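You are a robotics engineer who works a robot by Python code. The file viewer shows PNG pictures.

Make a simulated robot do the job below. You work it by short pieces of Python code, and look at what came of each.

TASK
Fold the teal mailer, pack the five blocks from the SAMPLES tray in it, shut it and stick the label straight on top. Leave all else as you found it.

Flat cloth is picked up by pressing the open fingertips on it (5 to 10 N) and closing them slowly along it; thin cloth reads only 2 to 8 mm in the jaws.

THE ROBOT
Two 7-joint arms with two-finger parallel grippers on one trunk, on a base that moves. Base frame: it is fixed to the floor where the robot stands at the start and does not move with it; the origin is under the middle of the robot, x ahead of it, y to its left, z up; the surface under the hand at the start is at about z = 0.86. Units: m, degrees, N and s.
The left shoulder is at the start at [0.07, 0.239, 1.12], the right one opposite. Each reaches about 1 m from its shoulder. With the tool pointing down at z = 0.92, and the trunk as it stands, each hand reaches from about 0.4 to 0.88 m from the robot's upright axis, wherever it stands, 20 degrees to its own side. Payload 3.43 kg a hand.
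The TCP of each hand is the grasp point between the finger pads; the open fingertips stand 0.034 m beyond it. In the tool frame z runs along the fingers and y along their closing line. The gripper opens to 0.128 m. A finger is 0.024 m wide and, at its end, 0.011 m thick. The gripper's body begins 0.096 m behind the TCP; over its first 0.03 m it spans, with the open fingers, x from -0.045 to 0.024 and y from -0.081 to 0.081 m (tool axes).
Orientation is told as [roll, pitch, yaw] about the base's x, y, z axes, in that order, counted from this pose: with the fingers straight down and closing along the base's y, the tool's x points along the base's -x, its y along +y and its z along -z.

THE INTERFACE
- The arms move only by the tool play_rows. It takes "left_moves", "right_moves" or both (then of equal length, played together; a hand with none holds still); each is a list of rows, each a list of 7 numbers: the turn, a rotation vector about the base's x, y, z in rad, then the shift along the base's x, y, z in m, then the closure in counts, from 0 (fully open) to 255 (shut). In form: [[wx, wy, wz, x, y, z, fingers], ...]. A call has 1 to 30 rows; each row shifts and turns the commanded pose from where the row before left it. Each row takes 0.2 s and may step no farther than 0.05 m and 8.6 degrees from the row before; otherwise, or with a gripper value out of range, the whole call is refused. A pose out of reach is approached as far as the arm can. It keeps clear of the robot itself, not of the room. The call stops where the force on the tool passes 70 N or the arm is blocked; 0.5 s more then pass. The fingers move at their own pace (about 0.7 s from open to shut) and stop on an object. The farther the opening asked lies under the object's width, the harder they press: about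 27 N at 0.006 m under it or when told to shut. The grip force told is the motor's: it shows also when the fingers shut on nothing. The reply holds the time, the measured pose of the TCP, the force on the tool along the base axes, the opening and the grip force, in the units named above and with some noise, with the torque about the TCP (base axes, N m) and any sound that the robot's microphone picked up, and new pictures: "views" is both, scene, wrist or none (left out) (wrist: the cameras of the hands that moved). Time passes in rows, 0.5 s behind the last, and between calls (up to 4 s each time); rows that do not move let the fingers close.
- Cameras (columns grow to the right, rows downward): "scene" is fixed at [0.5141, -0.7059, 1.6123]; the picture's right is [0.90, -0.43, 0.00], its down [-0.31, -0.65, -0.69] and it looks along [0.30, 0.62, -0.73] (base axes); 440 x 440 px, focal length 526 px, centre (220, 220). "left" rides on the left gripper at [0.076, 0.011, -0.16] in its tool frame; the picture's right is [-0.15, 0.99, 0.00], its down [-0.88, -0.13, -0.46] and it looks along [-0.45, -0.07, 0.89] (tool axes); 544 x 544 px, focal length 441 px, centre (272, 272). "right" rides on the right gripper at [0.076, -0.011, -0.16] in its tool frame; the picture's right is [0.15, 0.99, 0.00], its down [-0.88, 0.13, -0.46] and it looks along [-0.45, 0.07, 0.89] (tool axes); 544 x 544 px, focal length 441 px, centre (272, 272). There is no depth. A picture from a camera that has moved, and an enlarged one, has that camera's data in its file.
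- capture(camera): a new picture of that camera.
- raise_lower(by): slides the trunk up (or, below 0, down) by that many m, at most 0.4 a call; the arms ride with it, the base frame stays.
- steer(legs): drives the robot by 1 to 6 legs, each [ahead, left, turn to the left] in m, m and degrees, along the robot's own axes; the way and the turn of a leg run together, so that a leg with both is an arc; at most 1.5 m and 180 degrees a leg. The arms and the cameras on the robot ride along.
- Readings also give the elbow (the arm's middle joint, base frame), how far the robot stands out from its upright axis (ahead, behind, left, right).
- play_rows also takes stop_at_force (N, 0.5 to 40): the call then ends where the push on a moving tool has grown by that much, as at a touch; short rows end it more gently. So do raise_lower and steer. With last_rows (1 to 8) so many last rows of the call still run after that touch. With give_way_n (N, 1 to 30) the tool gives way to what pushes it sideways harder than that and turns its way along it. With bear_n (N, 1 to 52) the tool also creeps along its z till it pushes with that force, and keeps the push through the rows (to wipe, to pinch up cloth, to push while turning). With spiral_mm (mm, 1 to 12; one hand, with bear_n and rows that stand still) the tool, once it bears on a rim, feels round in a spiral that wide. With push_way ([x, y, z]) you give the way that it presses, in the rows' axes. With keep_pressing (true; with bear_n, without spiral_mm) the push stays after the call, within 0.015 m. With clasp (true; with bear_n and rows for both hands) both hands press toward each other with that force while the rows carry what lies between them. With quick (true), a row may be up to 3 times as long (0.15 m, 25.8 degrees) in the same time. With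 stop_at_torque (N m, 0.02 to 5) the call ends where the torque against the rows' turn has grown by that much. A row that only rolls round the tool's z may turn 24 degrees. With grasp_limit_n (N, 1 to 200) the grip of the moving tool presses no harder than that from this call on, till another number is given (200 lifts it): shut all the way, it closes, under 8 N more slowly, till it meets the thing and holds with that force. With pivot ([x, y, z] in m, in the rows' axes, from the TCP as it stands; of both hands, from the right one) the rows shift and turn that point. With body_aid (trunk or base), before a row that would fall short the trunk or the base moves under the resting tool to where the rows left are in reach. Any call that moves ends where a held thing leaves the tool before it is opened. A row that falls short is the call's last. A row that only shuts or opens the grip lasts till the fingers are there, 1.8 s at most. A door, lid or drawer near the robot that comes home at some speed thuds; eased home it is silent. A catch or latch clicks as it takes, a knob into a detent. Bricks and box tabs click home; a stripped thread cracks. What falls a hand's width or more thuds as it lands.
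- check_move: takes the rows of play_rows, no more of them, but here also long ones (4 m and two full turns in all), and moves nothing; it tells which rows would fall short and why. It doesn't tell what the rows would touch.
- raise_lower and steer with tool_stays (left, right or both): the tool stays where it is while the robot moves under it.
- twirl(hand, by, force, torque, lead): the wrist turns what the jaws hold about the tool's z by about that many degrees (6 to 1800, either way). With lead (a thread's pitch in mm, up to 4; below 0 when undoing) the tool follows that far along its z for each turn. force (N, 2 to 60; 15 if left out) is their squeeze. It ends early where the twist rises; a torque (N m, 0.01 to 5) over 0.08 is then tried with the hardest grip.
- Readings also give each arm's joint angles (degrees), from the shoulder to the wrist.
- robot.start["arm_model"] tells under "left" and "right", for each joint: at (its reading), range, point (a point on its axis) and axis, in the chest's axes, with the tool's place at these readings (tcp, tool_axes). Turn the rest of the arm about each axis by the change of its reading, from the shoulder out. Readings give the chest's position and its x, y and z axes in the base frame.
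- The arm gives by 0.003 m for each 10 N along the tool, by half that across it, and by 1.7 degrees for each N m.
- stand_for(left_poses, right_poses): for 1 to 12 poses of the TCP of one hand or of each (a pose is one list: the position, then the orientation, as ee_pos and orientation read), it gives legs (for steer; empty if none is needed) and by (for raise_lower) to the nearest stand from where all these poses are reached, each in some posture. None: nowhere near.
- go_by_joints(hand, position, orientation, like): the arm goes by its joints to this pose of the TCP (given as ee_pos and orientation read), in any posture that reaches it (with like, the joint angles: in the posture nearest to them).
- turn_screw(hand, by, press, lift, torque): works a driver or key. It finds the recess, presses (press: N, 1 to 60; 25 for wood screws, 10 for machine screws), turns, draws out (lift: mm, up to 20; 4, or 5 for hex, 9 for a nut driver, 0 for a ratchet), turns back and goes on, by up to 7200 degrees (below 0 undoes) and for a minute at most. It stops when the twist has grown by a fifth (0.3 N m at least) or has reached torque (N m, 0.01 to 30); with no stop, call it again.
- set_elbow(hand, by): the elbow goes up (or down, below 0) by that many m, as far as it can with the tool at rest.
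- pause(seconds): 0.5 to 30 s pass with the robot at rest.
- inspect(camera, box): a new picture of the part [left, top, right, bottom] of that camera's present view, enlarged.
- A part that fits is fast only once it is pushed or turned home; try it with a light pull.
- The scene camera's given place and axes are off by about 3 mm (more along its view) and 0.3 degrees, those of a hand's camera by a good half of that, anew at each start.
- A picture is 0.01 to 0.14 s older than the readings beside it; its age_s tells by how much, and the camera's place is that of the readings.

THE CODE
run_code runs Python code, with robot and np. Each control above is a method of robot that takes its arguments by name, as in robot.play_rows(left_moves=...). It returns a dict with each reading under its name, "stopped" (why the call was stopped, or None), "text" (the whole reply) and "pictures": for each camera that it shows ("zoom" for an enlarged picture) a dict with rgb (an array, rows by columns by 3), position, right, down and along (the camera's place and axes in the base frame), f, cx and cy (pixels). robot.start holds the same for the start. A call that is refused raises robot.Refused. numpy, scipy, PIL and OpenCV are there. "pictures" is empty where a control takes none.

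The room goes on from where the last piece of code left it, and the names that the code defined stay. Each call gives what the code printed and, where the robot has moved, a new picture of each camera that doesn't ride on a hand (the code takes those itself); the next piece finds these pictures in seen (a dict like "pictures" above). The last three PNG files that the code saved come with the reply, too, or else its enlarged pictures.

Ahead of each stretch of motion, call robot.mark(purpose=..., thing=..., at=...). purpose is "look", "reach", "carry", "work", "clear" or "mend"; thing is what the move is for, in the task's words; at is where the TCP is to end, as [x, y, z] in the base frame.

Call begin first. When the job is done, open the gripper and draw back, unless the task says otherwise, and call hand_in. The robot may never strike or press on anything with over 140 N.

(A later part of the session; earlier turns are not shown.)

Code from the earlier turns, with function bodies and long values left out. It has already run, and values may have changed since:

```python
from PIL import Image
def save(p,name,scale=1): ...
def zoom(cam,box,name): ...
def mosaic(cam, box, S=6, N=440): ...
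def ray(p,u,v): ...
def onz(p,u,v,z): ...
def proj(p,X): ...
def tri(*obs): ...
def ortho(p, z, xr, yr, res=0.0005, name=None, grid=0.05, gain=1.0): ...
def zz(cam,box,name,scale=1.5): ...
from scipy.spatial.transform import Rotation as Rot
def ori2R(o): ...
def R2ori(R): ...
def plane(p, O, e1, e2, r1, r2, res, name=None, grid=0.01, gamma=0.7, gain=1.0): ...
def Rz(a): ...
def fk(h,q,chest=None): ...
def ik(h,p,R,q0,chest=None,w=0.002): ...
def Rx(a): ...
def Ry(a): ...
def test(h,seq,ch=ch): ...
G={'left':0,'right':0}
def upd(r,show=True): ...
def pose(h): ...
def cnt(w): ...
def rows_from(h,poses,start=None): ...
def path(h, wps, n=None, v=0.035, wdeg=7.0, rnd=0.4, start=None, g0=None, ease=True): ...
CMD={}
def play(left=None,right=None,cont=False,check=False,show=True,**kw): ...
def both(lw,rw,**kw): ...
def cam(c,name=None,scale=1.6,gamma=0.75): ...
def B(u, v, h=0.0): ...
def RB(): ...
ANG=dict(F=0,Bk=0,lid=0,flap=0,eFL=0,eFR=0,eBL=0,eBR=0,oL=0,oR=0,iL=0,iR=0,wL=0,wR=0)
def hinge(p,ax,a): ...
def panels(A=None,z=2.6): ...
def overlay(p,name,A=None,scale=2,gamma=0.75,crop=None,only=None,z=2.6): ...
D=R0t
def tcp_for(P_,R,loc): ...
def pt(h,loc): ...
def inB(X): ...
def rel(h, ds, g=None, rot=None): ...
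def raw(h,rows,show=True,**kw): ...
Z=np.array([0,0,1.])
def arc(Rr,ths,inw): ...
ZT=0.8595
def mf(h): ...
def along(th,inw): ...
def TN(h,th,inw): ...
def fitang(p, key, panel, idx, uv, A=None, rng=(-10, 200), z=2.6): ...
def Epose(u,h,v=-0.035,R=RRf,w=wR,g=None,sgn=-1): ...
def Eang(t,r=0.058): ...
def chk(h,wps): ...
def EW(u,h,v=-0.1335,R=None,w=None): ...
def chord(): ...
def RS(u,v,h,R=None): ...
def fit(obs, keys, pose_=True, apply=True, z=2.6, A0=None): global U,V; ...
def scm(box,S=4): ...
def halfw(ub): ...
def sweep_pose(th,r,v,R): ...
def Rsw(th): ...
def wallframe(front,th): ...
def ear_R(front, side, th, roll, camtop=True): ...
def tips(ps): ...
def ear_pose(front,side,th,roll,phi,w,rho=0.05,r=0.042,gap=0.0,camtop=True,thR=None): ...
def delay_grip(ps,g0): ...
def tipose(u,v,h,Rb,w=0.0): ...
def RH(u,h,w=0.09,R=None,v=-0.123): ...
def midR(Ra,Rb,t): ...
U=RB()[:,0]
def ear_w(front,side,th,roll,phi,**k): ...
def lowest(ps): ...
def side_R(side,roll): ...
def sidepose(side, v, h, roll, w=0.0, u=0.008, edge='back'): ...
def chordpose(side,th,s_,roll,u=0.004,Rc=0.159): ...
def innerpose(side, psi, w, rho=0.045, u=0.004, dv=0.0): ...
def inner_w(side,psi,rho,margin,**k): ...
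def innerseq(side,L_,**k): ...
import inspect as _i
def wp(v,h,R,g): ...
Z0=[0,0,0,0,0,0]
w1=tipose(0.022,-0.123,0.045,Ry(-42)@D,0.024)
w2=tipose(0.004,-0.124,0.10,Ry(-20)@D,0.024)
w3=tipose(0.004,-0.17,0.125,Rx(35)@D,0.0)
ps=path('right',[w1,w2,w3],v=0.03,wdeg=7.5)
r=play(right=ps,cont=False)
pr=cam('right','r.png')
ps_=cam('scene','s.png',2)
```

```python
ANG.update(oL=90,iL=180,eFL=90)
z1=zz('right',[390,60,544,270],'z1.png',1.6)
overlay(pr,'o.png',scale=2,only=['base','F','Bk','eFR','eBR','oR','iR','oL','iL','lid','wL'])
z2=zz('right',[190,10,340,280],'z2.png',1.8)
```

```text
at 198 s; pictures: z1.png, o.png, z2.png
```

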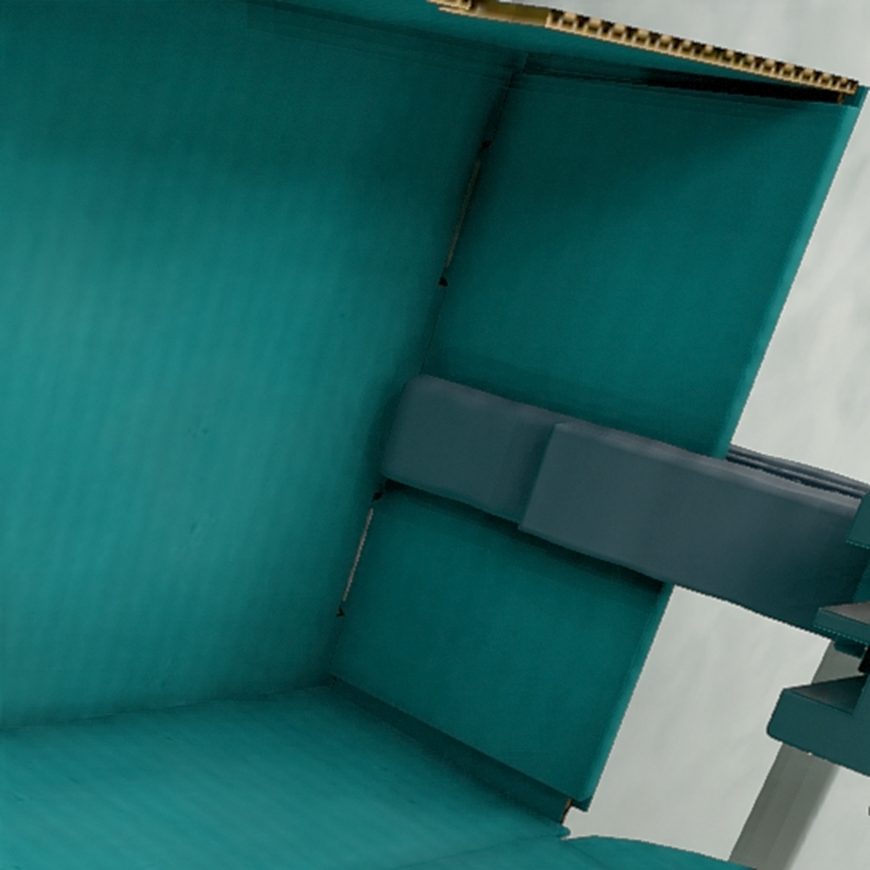

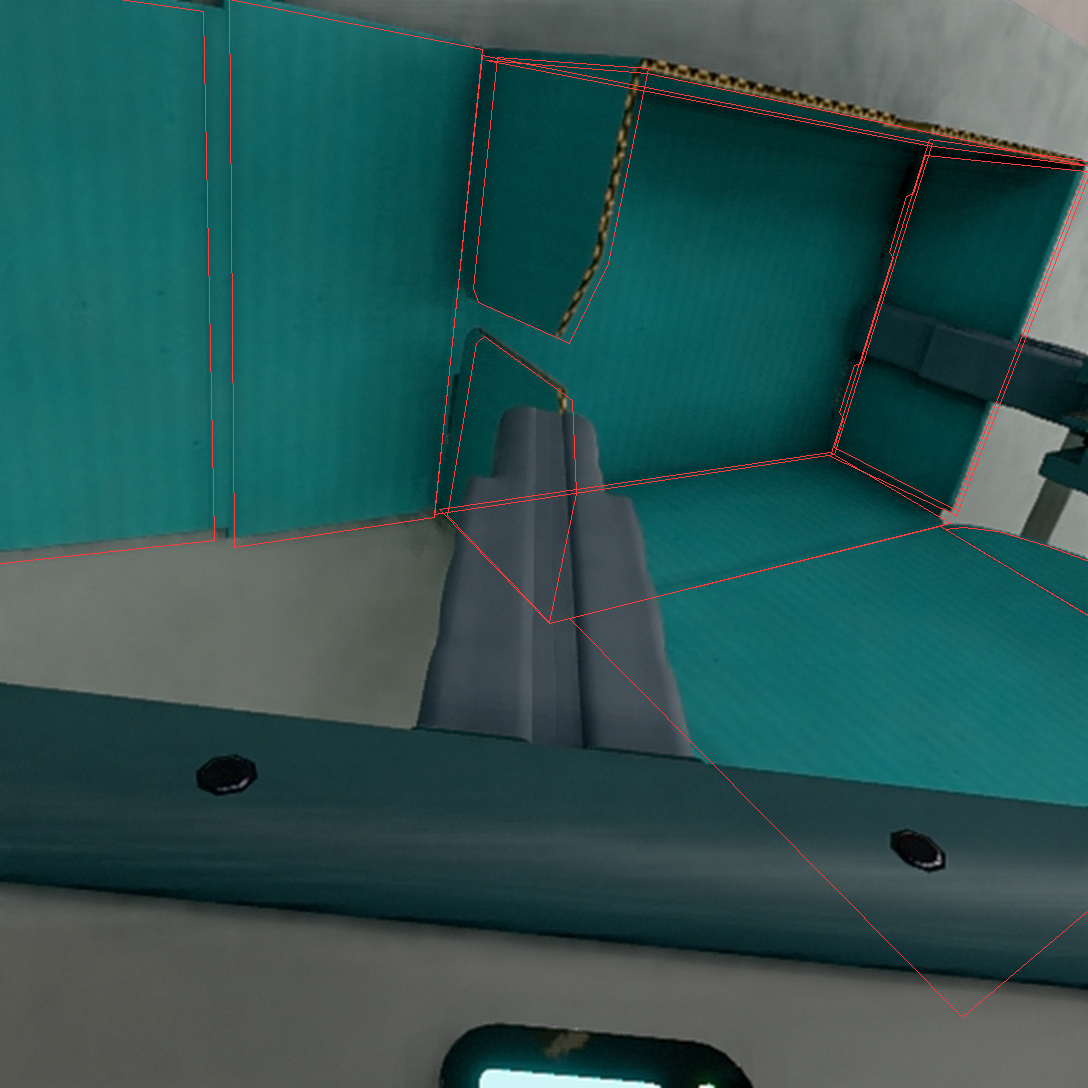

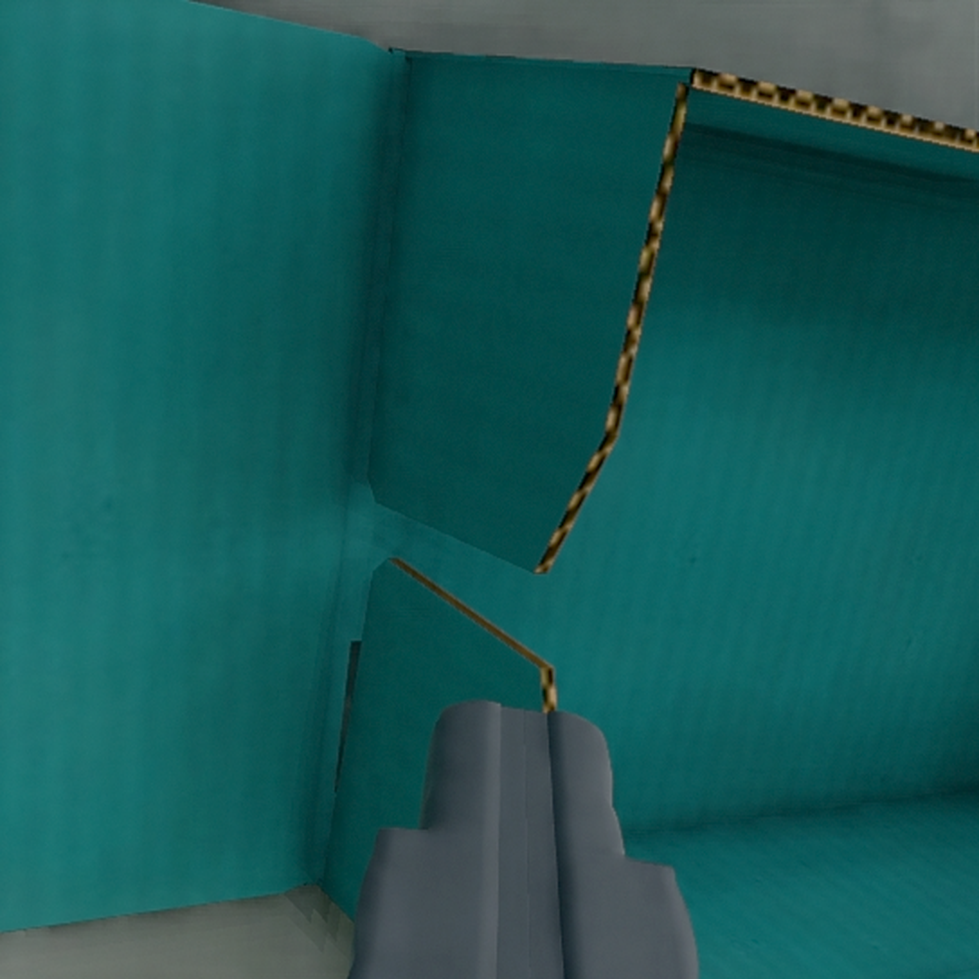

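```python
def rot_about(P,axis,deg,piv):
    Q=Rot.from_rotvec(np.asarray(axis)/np.linalg.norm(axis)*np.radians(deg)).as_matrix()
    return (piv+Q@(P[0]-piv),Q@P[1])
L0=pose('left');print(inB(L0[0]),inB(CMD['left'][0]),R2ori(CMD['left'][1]))
piv=B(0,0.127,0)
Lt=rot_about(L0,U,-6.2,piv);Lt=(Lt[0]-Z*0.0015,Lt[1],255)
La=(L0[0]-Z*0.002,L0[1],255)
rw=[sidepose(-1,0.296,0.085,35,u=0.012),sidepose(-1,0.304,0.020,35,u=0.014),sidepose(-1,0.2705,0.0175,35,u=0.010)]
psr=path('right',rw,v=0.028,start=CMD['right'],rnd=0.3)
psl=path('left',[La],n=2,start=CMD['left'])+path('left',[Lt],n=4,start=La[:2],g0=255)
print(len(psr),[np.round(inB(p[0]+p[1]@np.array([0,0.011,0.034]))*1000,1)[1:].tolist() for p in psr])
play(left=psl,right=psr,cont=True,check=True)
test('right',[(i,p[0],p[1]) for i,p in enumerate(psr) if i%3==2 or i==len(psr)-1])
```

```text
[0.00517671 0.12114695 0.042     ] [0.0045     0.12327058 0.0359534 ] [3.         0.         4.39189703]
10 [[-175.1, 126.5], [-200.9, 117.6], [-226.6, 108.8], [-252.3, 100.0], [-278.0, 91.1], [-296.7, 72.8], [-300.8, 45.9], [-298.7, 20.4], [-279.9, 18.2], [-270.5, 17.5]]
CHECK 10 rows: every row is in reach
right 2 [  99.   47.  -93.  111.  -63.   62. -125.] err 0.000 0.0 elbow [ 0.47 -0.36  1.17]
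right 5 [  96.   54.  -94.  108.  -62.   64. -136.] err 0.000 0.0 elbow [ 0.44 -0.4   1.15]
right 8 [  91.   52.  -96.  109.  -67.   58. -135.] err 0.000 0.0 elbow [ 0.45 -0.39  1.12]
right 9 [  91.   52.  -96.  110.  -68.   58. -134.] err 0.000 0.0 elbow [ 0.45 -0.39  1.12]
at 198 s; pictures: scene
```

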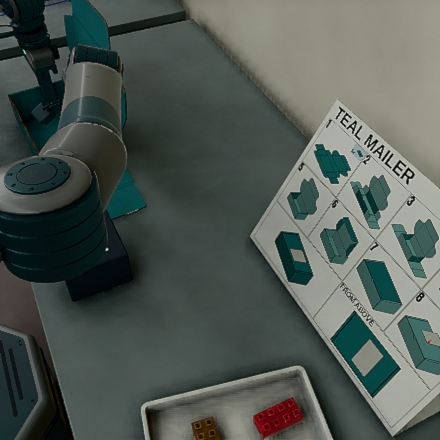

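```python
psr=path('right',rw,v=0.028,start=CMD['right'],rnd=0.25,n=11)
robot.mark(purpose='reach',thing='teal mailer: edge of the right side panel',at=psr[-1][0].round(3).tolist())
r=play(left=psl,right=psr,cont=True)
print(inB(pt('right',[0,0.011,0.034])),inB(pt('left',[0,0,0.034])))
pr=cam('right','r.png');pl=cam('left','l.png')
```

```text
t 200.4 stopped: None | left joints allow a turn about the tool's z of: [240.0, -110.0] / right joints allow a turn about the tool's z of: [340.0, -30.0]
  L [0.6067, 0.4403, 0.9022] [-4.9, -0.2, 4.4] F [-2.0, 4.0, 15.9] M [0.27, 0.26, -0.01] w 0.0084 g 26.7 elb [0.41, 0.74, 1.13] q [66, 55, -74, 119, 78, -88, 66]
  R [0.6439, 0.0202, 0.8935] [34.9, 0.5, 4.7] F [0.0, 0.1, -0.1] M [-0.01, -0.01, -0.05] w 0.0001 g 21.5 elb [0.46, -0.37, 1.19] q [82, 50, -102, 106, -74, 48, -139]
[ 0.01041471 -0.26873558  0.01240926] [0.00595456 0.12160218 0.00882447]
at 200 s; pictures: scene, r.png, l.png
```

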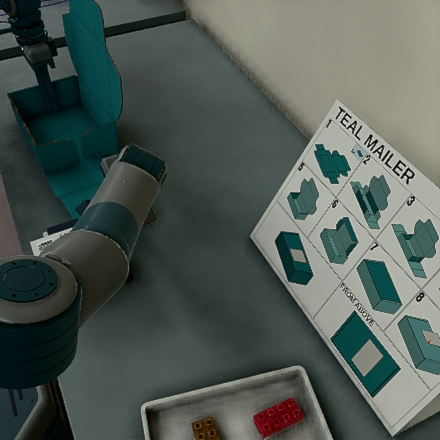

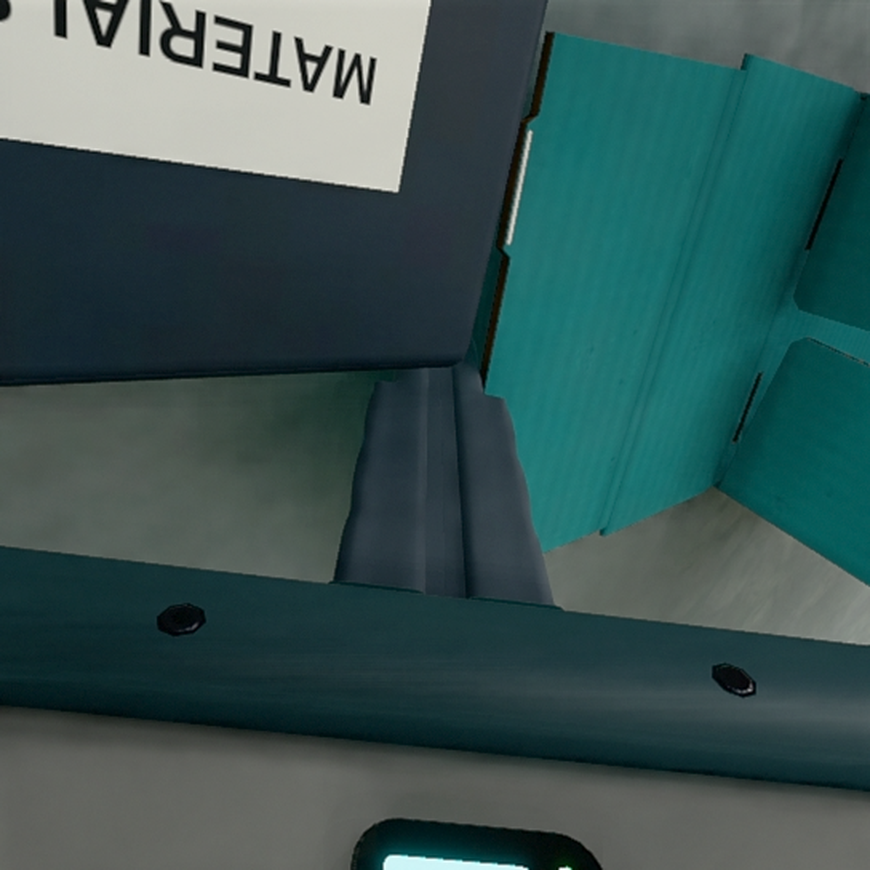

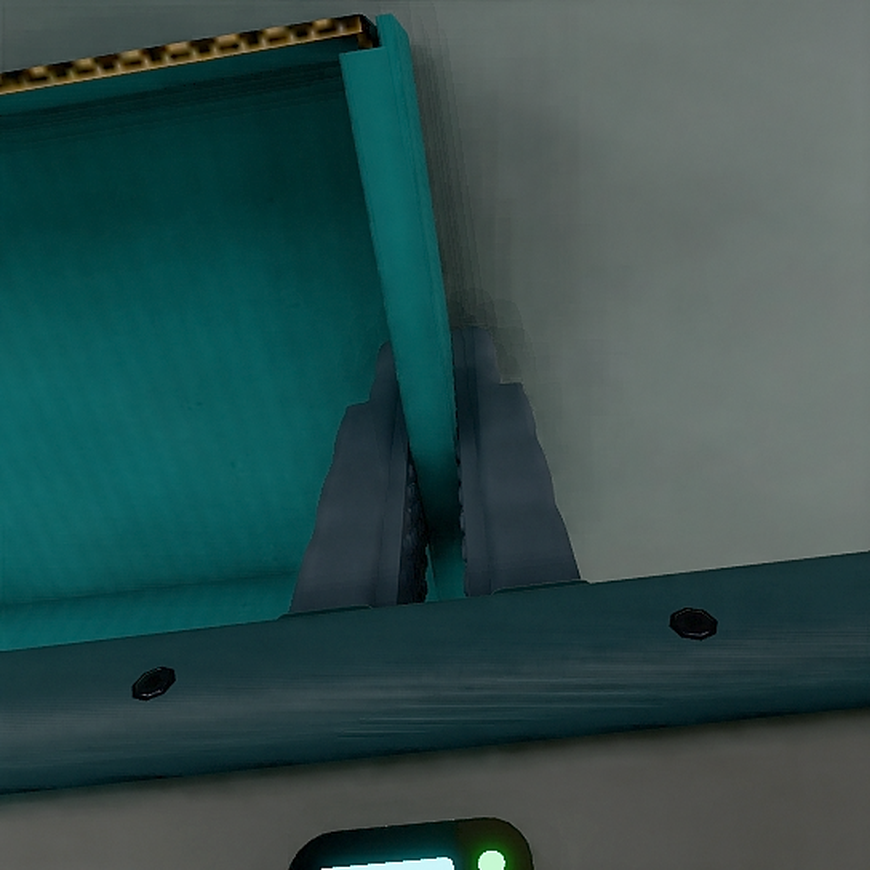

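```python
ch_=[(12,.017,35),(14,.018,35),(17,.018,35),(22,.018,34),(28,.018,32),(35,.019,28),(43,.02,23),(51,.021,18),(59,.022,13),(67,.023,8),(75,.024,3),(82,.025,0)]
psr=[chordpose(-1,t,s,ro,u=max(0.004,0.010-0.001*i)) for i,(t,s,ro) in enumerate(ch_)]
psr=[psr[0]]+psr
psr+=[innerpose(-1,psi,0,rho) for psi,rho in[(2,.05),(18,.049),(33,.048),(45,.047)]]
Lf=rot_about(L0,U,1.2,piv);Lf=(Lf[0]-Z*0.0015,Lf[1],255)
psl=path('left',[Lf],n=4,start=CMD['left'])
print([np.round(inB(p[0]+p[1]@np.array([0,0.011,0.034]))*1000,1)[1:].tolist() for p in psr])
r=play(left=psl,right=psr,cont='left',check=True)
if 'every row' in r['text']:
    robot.mark(purpose='work',thing='teal mailer: raise the right side wall and roll it over the ears',at=psr[-1][0].round(3).tolist())
    r=play(left=psl,right=psr,cont='left')
    print(inB(pt('right',[0,0,0.034])),inB(CMD['right'][0]+CMD['right'][1][:,2]*0.034),inB(pt('left',[0,0,0.034])))
    pr=cam('right');ANG.update(oR=90,iR=45);overlay(pr,'o.png',scale=2,only=['base','F','Bk','eFR','eBR','oR','iR','lid','wR']);ps_=cam('scene','s.png',2)
```

```text
[[-272.0, 19.2], [-272.0, 19.2], [-270.3, 23.8], [-268.1, 31.8], [-263.8, 44.7], [-257.5, 59.5], [-248.1, 74.7], [-235.4, 90.4], [-220.6, 104.1], [-204.1, 115.5], [-186.1, 124.4], [-167.2, 130.6], [-149.4, 133.6], [-125.4, 136.2], [-110.0, 136.0], [-95.8, 131.5], [-85.7, 125.0]]
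CHECK 17 rows: every row is in reach
t 204.2 stopped: None | left joints allow a turn about the tool's z of: [240.0, -100.0] / right joints allow a turn about the tool's z of: [300.0, -70.0]
  L [0.607, 0.4359, 0.9009] [0.7, -0.3, 4.0] F [-3.0, 5.7, 16.3] M [-0.6, -0.07, -0.14] w 0.0085 g 27.4 elb [0.44, 0.72, 1.13] q [67, 51, -76, 119, 75, -93, 69]
  R [0.6211, 0.2196, 1.0201] [0.1, 0.0, 4.2] F [0.1, -2.9, 0.0] M [-0.07, -0.05, 0.0] w 0.0001 g 21.1 elb [0.58, -0.11, 1.33] q [104, 10, -105, 101, -78, 75, -96]
[ 0.00329305 -0.09658898  0.12660005] [ 0.004      -0.09669778  0.12495847] [0.00597893 0.12051043 0.007403  ]
at 204 s; pictures: scene, o.png, s.png
```

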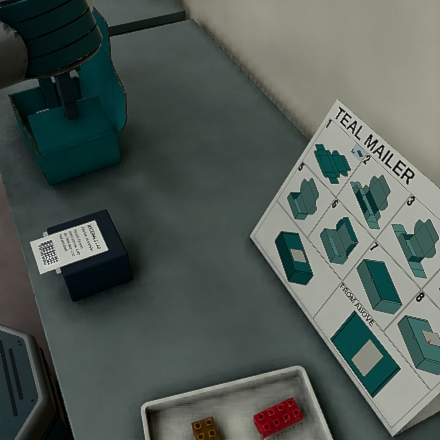

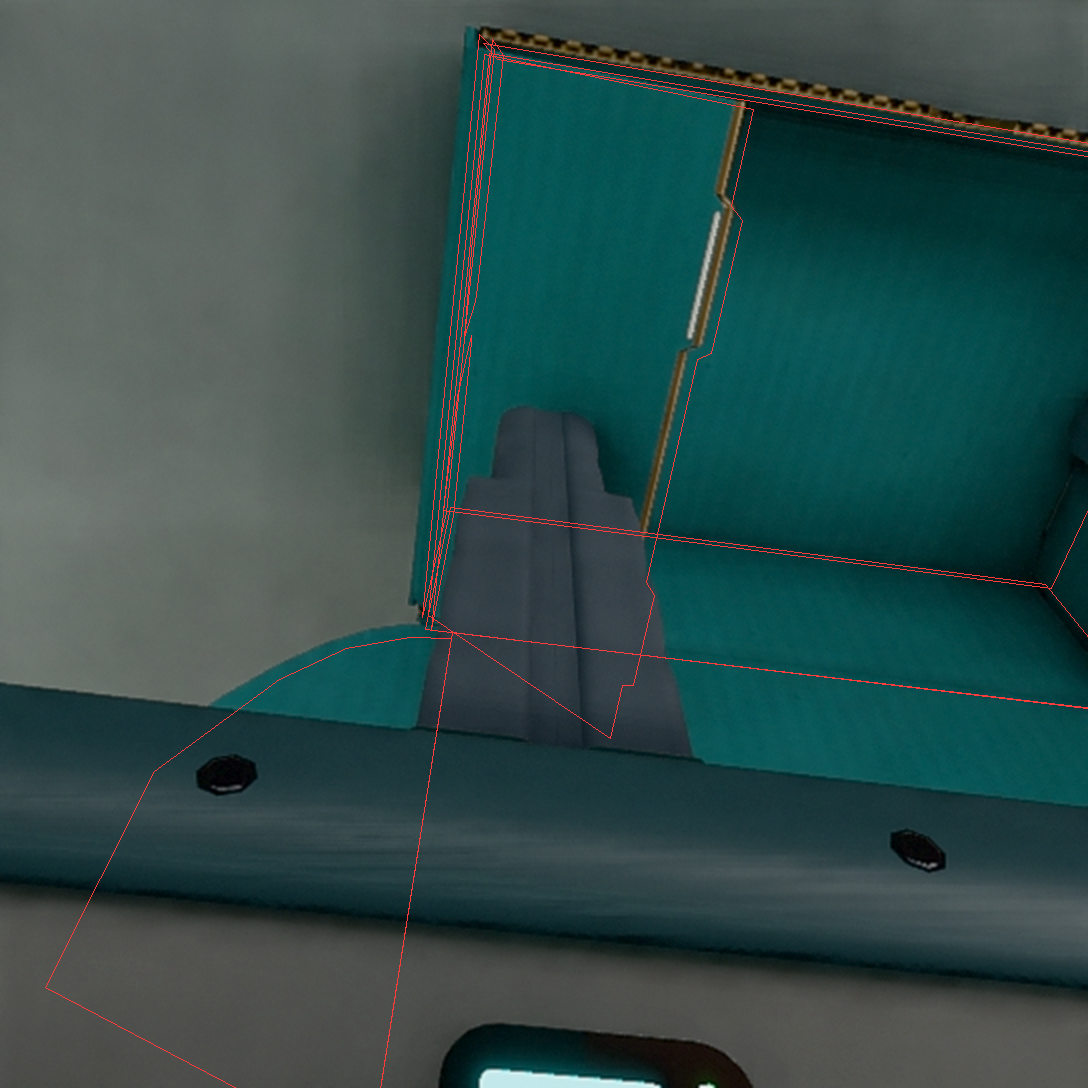

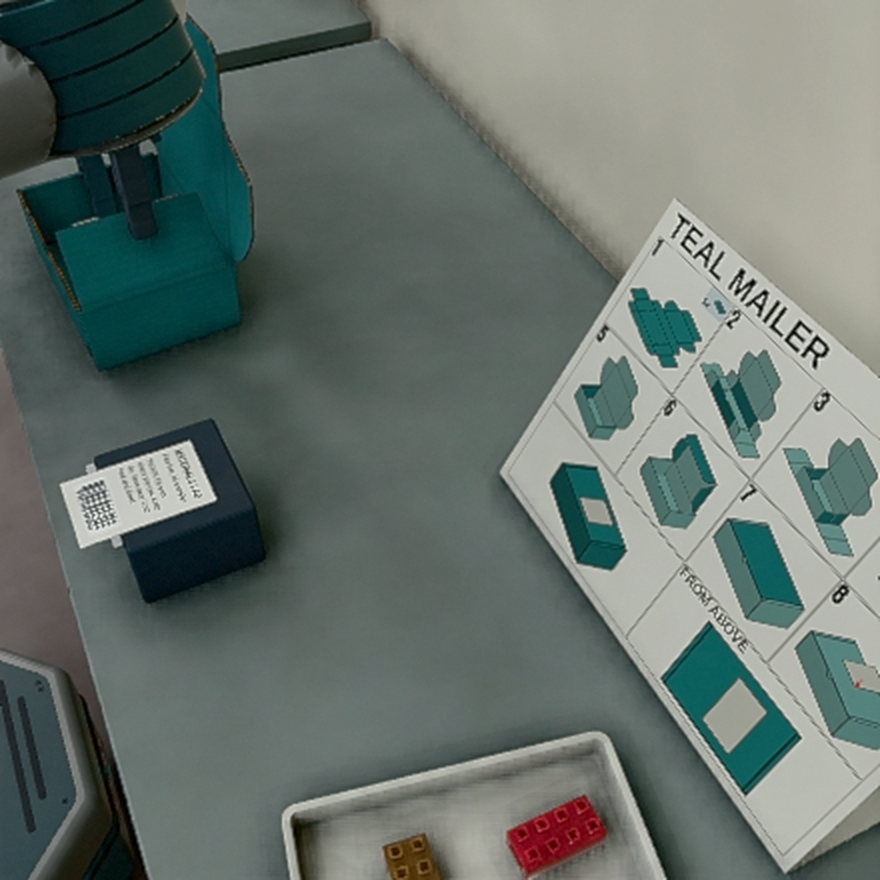

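```python
sq=innerseq(-1,[(57,.046,None,.02),(70,.045,None,.042),(83,.045,.010,0),(96,.045,.013,0),(108,.046,.010,0),(120,.047,.006,0),(131,.048,.003,0),(141,.049,.0015,0),(150,.05,.001,0)])
sq2=innerseq(-1,[(157,.051,.001,0),(164,.052,.001,0),(170,.053,.001,0),(176,.054,.001,0)],dv=-0.001)
ps=delay_grip(sq+sq2,255)
def wpR(v,h,ro,g): 
    R=RB()@Rx(ro)@D
    return (tcp_for(B(0.003,v,h),R,[0,0,0.034]),R,g)
ps+=[wpR(-0.1232,0.026,0,255),wpR(-0.124,0.026,-1,255),wpR(-0.1248,0.026,-2,255),wpR(-0.1248,0.026,-2,255)]
ps+=[wpR(-0.1248-0.02*d,0.026-d,-2,255) for d in (0.004,0.008,0.012,0.016,0.019,0.019,0.019)]
for p in ps:
    t=inB(p[0]+p[1][:,2]*0.034)*1000;w=128*(1-p[2]/255);print('v %.1f h %.1f w %.1f  in %.1f out %.1f'%(t[1],t[2],w,t[1]+w/2,t[1]-w/2))
play(right=ps,cont=True,check=True)
print(proj(pr,np.array([pt('right',[0.012,0,0.034])]))*2)
```

```text
v -98.3 h 116.2 w 0.0  in -98.3 out -98.3
v -102.7 h 104.8 w 20.0  in -92.7 out -112.7
v -107.4 h 92.3 w 42.0  in -86.4 out -128.4
v -108.3 h 80.2 w 60.0  in -78.3 out -138.4
v -107.0 h 70.1 w 64.1  in -74.9 out -139.1
v -106.2 h 60.2 w 60.8  in -75.8 out -136.6
v -106.7 h 51.5 w 54.4  in -79.5 out -133.9
v -108.5 h 44.2 w 47.4  in -84.8 out -132.2
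v -111.0 h 38.3 w 40.9  in -90.6 out -131.4
v -113.0 h 34.2 w 34.8  in -95.6 out -130.4
v -115.7 h 30.6 w 30.9  in -100.2 out -131.1
v -118.2 h 27.9 w 25.4  in -105.5 out -130.9
v -120.9 h 25.7 w 20.4  in -110.7 out -131.1
v -120.9 h 25.7 w 15.0  in -113.4 out -128.4
v -123.2 h 26.0 w 0.0  in -123.2 out -123.2
v -124.0 h 26.0 w 0.0  in -124.0 out -124.0
v -124.8 h 26.0 w 0.0  in -124.8 out -124.8
v -124.8 h 26.0 w 0.0  in -124.8 out -124.8
v -124.9 h 22.0 w 0.0  in -124.9 out -124.9
v -125.0 h 18.0 w 0.0  in -125.0 out -125.0
v -125.0 h 14.0 w 0.0  in -125.0 out -125.0
v -125.1 h 10.0 w 0.0  in -125.1 out -125.1
v -125.2 h 7.0 w 0.0  in -125.2 out -125.2
v -125.2 h 7.0 w 0.0  in -125.2 out -125.2
v -125.2 h 7.0 w 0.0  in -125.2 out -125.2
CHECK 25 rows: every row is in reach
[[555.34725049 408.86569907]]
at 204 s; pictures: scene
```

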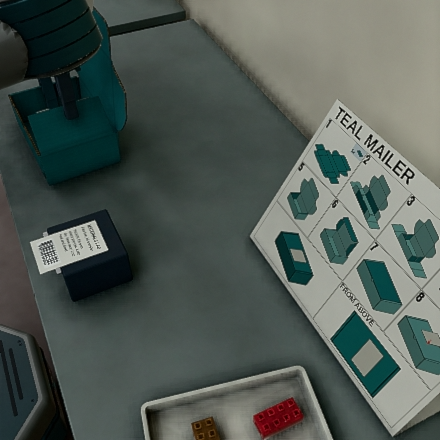

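```python
robot.mark(purpose='work',thing='teal mailer: right inner wall, tabs into their slots',at=(ps[-1][0]+Z*0.008).round(3).tolist())
r=play(right=ps,cont=True)
print(inB(pt('right',[0,0,0.034])),mf('right'),mf('left'))
pr=cam('right','r.png');ps_=cam('scene','s.png',2)
```

```text
t 209.2 stopped: None | right joints allow a turn about the tool's z of: [280.0, -70.0] / heard: click, click
  L [0.6071, 0.436, 0.9006] [0.7, -0.4, 4.1] F [-0.4, 3.3, 14.9] M [-0.61, -0.07, -0.14] w 0.0084 g 27.1 elb [0.43, 0.72, 1.13] q [67, 51, -76, 118, 75, -93, 69]
  R [0.6246, 0.1911, 0.9132] [-0.7, -0.5, 4.1] F [0.7, -3.3, 28.1] M [0.52, 0.03, -0.19] w 0.0093 g 26.7 elb [0.59, -0.12, 1.27] q [96, 11, -112, 102, -88, 69, -94]
[ 0.00489466 -0.12574954  0.01970383] [1.11, -3.12, 27.9] [-0.64, 4.04, 14.56]
at 209 s; pictures: scene, r.png, s.png
```

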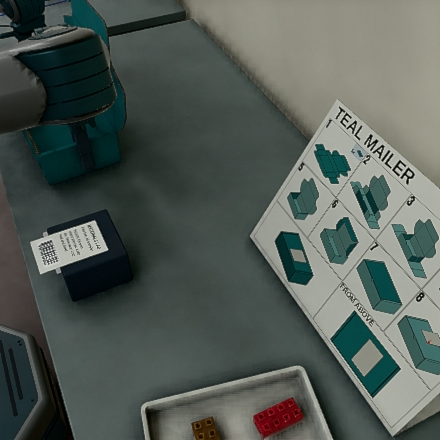

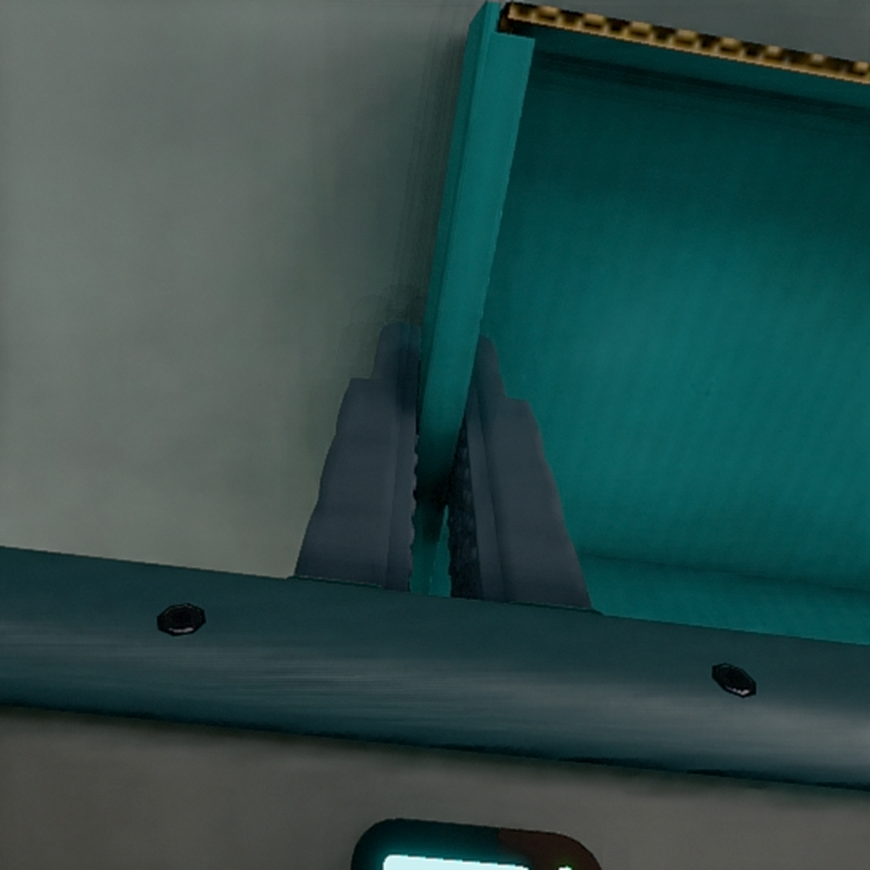

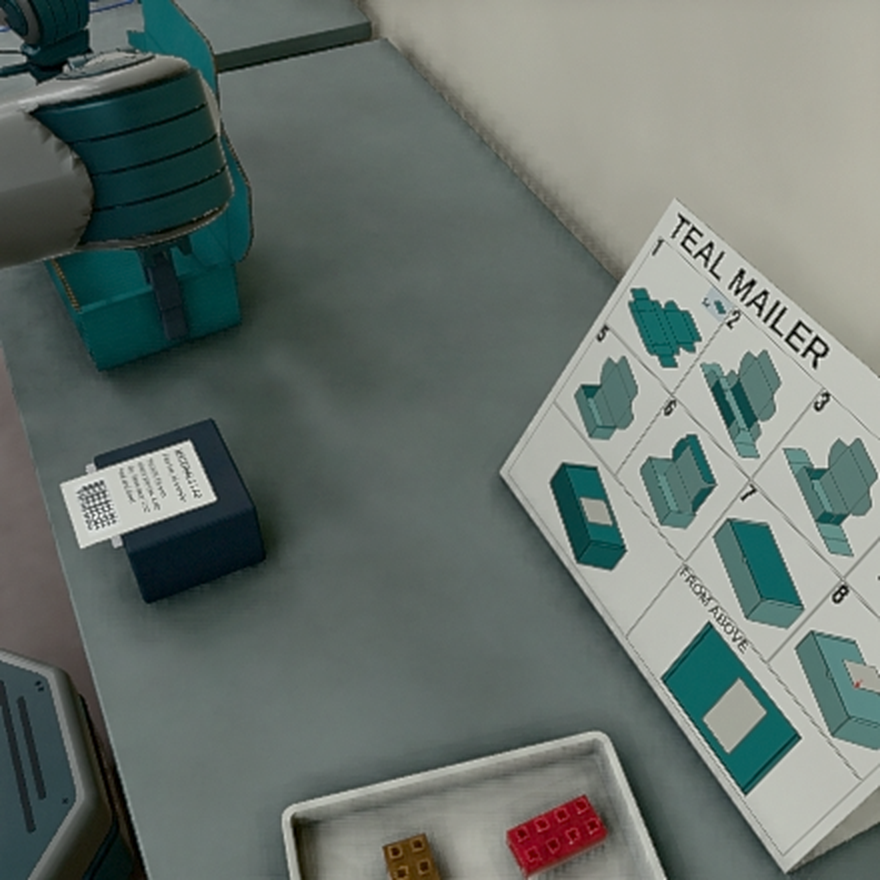

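```python
ANG.update(oR=90,iR=180)
# real aims lie deeper than the measured poses by the arm's give
pR,RR=pose('right');pL,RL=pose('left')
CMD['right']=(pR-Z*0.0003*28,CMD['right'][1]);CMD['left']=(pL-Z*0.0003*15,CMD['left'][1])
Rv=RB()@D
a0=(pR-Z*0.001,Rv,255)
a1=tipose(0.004,-0.125,0.03,D,0.03)
a2=tipose(0.002,-0.128,0.125,D,0.035)
a3=(np.array([0.59,0.02,1.07]),Rz(0)@D,cnt(0.05))
a4=(np.array([0.525,-0.40,1.08]),Rz(-8)@D,cnt(0.06))
psr=[a0,(pR+Z*0.001,Rv,cnt(0.03))]+path('right',[a2,a3,a4],start=(pR+Z*0.001,Rv),g0=cnt(0.03),v=0.042)
psl=path('left',[(pL-Z*0.0015,RB()@Rx(0.4)@D,255)],n=2,start=CMD['left'])
r=play(left=psl,right=psr,cont=True,check=True)
test('right',[(i,p[0],p[1]) for i,p in enumerate(psr) if i%4==3 or i==len(psr)-1])
```

```text
CHECK 21 rows: every row is in reach
right 3 [ 109.   14. -101.  101.  -72.   81. -100.] err 0.000 0.0 elbow [ 0.56 -0.14  1.26]
right 7 [ 117.   30.  -98.  111.  -66.   87. -102.] err 0.000 0.0 elbow [ 0.51 -0.25  1.29]
right 11 [ 121.   51.  -99.  118.  -66.   95. -111.] err 0.000 0.0 elbow [ 0.42 -0.38  1.27]
right 15 [ 123.   70.  -99.  116.  -70.  105. -127.] err 0.000 0.0 elbow [ 0.31 -0.46  1.21]
right 19 [ 126.   81.  -99.  105.  -78.  114. -147.] err 0.000 0.0 elbow [ 0.24 -0.49  1.17]
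right 20 [ 126.   82.  -99.  103.  -79.  115. -149.] err 0.000 0.0 elbow [ 0.23 -0.49  1.17]
at 209 s; pictures: scene
```

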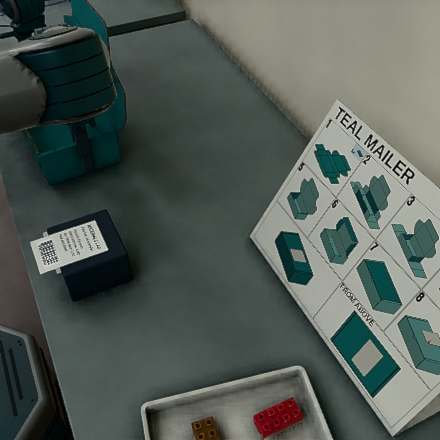

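```python
robot.mark(purpose='reach',thing='blocks in the SAMPLES tray',at=a4[0].round(3).tolist())
r=play(left=psl,right=psr,cont=True)
pr=cam('right','r.png',2);ps_=cam('scene','s.png',2)
```

```text
t 215.0 stopped: None | left joints allow a turn about the tool's z of: [240.0, -100.0] / right joints allow a turn about the tool's z of: [320.0, -20.0]
  L [0.6071, 0.4325, 0.9002] [0.3, -0.3, 4.6] F [0.9, 2.1, 7.7] M [0.05, -0.21, 0.06] w 0.0084 g 26.8 elb [0.43, 0.72, 1.13] q [67, 52, -76, 118, 75, -93, 69]
  R [0.5229, -0.3996, 1.0769] [0.5, -0.1, -7.7] F [0.5, -0.4, 0.4] M [-0.02, -0.02, 0.01] w 0.0605 g 0.0 elb [0.2, -0.5, 1.25] q [120, 89, -108, 111, -85, 100, -149]
at 215 s; pictures: scene, r.png, s.png
```

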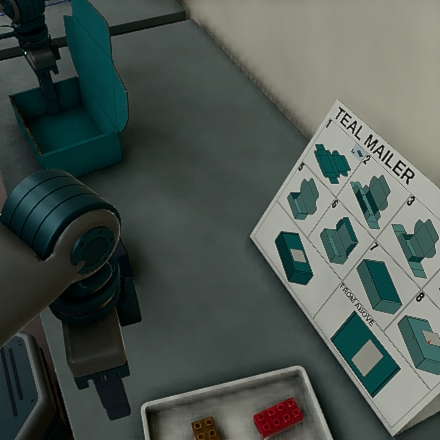

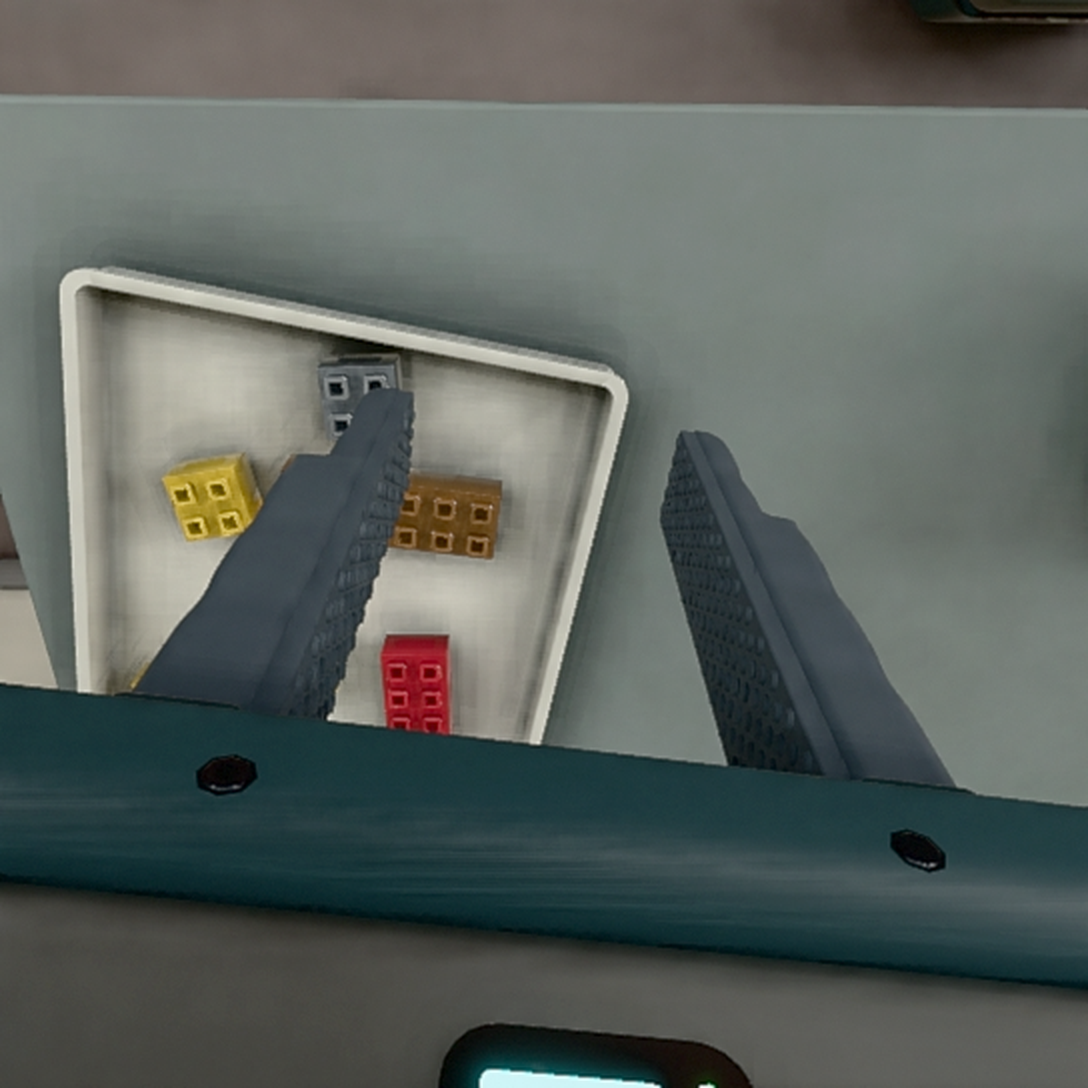

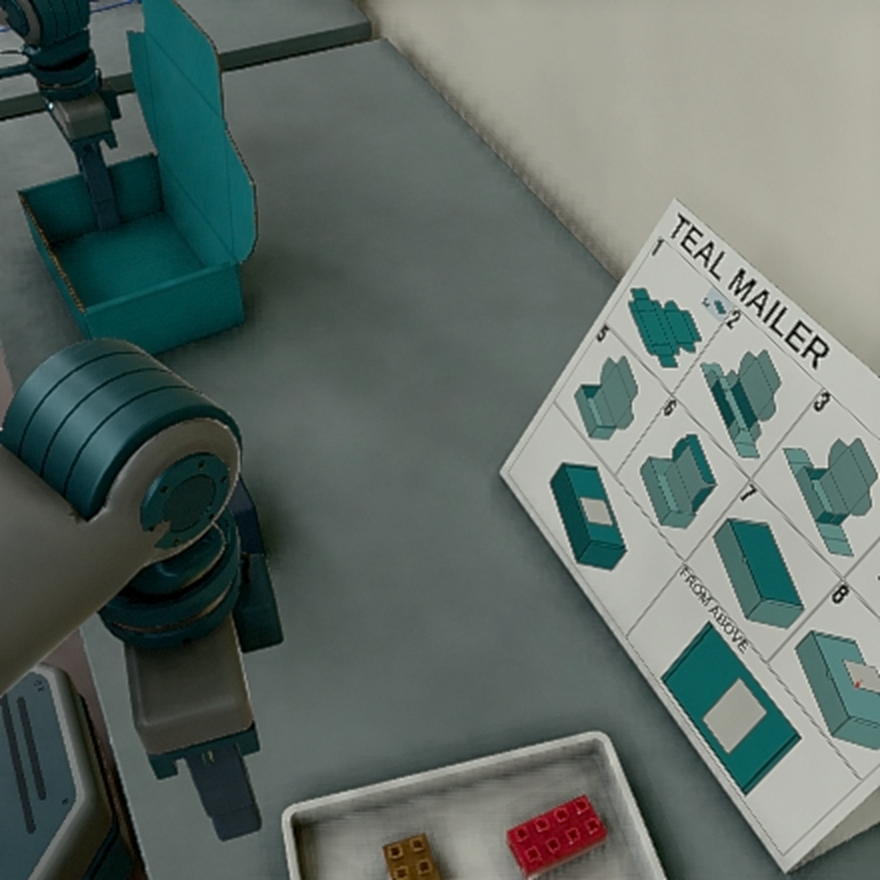

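```python
m=mosaic('right',[20,120,330,215],S=5,N=544)
a=(255*(m['rgb']/255.)**0.8).astype(np.uint8)
I=Image.fromarray(a).rotate(180);I.save('m1.png')
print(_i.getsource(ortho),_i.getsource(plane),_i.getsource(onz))
for uv in [(62,270),(628,378),(80,690),(540,740),(0,490),(55,690)]:
    print(uv,onz(pr,np.array(uv)/2,0.885).round(4),onz(pr,np.array(uv)/2,ZT).round(4))
m2=mosaic('right',[50,160,270,380],S=4,N=544)
Image.fromarray((255*(m2['rgb']/255.)**0.8).astype(np.uint8)).save('m2.png')
prT=pr
```

```text
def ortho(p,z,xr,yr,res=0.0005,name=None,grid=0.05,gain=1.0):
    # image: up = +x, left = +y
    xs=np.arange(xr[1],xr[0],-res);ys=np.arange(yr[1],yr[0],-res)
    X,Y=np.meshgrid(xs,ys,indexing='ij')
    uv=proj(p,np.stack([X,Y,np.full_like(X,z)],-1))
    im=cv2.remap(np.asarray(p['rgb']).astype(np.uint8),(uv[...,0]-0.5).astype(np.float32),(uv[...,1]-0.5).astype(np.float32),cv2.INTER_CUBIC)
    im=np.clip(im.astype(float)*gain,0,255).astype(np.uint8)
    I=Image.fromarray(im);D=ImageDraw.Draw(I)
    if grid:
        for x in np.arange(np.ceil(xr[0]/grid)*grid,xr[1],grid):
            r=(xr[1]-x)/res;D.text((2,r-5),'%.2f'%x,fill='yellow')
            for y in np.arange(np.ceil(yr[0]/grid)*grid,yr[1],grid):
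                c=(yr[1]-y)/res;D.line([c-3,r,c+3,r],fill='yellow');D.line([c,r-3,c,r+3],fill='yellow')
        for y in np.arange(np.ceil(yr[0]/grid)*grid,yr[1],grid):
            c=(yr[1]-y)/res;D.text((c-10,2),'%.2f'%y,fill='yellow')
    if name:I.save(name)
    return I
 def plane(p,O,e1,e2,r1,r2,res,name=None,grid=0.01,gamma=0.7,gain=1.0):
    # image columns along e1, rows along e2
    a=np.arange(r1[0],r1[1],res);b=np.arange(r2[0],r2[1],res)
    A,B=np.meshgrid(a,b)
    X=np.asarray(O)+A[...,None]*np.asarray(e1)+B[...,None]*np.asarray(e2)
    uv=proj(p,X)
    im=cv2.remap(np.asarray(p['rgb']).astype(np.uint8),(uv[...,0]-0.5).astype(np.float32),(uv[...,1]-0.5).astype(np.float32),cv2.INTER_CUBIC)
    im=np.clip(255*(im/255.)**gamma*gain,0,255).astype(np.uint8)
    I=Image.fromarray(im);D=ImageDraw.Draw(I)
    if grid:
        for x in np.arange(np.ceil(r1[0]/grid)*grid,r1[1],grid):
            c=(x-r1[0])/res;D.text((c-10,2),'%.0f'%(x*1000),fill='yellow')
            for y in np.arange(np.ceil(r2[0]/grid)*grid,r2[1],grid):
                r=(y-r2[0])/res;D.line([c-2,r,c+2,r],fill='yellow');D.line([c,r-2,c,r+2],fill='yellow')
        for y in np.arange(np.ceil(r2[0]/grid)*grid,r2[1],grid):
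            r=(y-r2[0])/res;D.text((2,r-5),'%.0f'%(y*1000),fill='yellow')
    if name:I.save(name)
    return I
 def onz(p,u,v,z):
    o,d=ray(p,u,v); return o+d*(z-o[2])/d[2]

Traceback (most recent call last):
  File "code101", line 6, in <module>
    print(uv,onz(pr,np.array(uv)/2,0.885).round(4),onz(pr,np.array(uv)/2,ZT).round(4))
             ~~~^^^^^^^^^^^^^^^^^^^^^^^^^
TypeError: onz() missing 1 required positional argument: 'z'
at 215 s; pictures: m1.png
```

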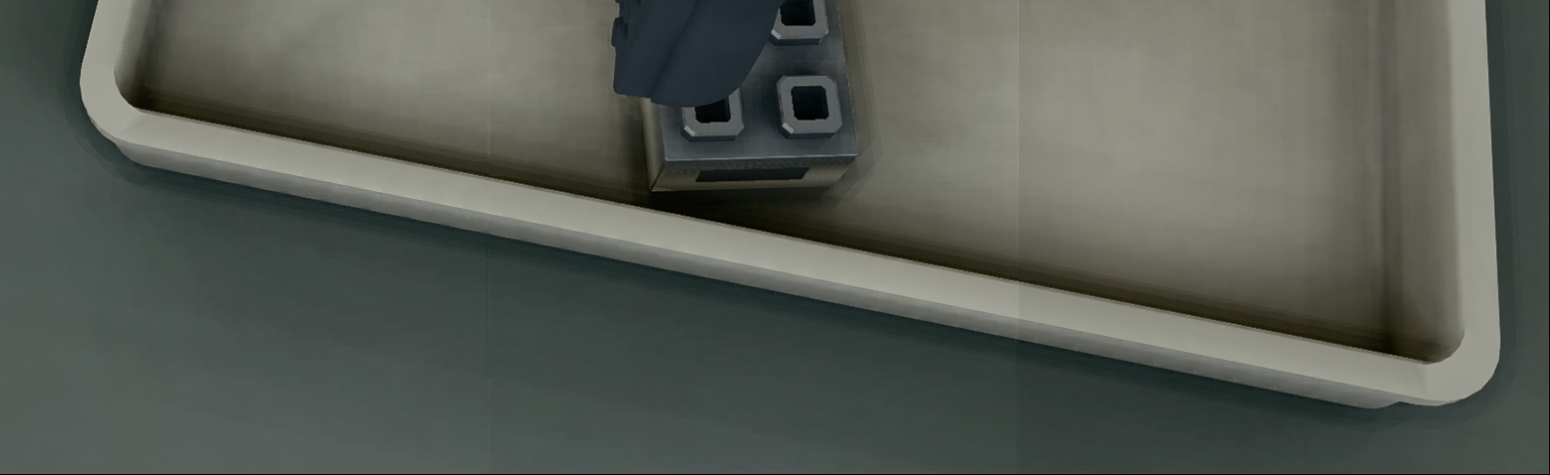

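```python
for uv in [(62,270),(628,378),(80,690),(540,740),(0,490),(55,690),(140,675)]:
    print(uv,onz(pr,uv[0]/2,uv[1]/2,0.885).round(4),onz(pr,uv[0]/2,uv[1]/2,ZT).round(4))
m2=mosaic('right',[30,130,320,380],S=4,N=544)
prT=pr;mT=m2
ortho(m2,0.882,(0.49,0.80),(-0.66,-0.34),res=0.0003,name='o1.png',grid=0.02,gain=1.2)
sm=scm([130,350,350,440],S=5)
ortho(sm,0.882,(0.49,0.84),(-0.56,-0.32),res=0.0003,name='o2.png',grid=0.02,gain=1.2)
```

```text
(62, 270) [ 0.5091 -0.5836  0.885 ] [ 0.5137 -0.5969  0.8595]
(628, 378) [ 0.5498 -0.3642  0.885 ] [ 0.5574 -0.3615  0.8595]
(80, 690) [ 0.7074 -0.6224  0.885 ] [ 0.7264 -0.6385  0.8595]
(540, 740) [ 0.7369 -0.3986  0.885 ] [ 0.7581 -0.3985  0.8595]
(0, 490) [ 0.6015 -0.6323  0.885 ] [ 0.6128 -0.6492  0.8595]
(55, 690) [ 0.7074 -0.6345  0.885 ] [ 0.7265 -0.6515  0.8595]
(140, 675) [ 0.6983 -0.5915  0.885 ] [ 0.7167 -0.6054  0.8595]
at 215 s; pictures: o1.png, o2.png
```

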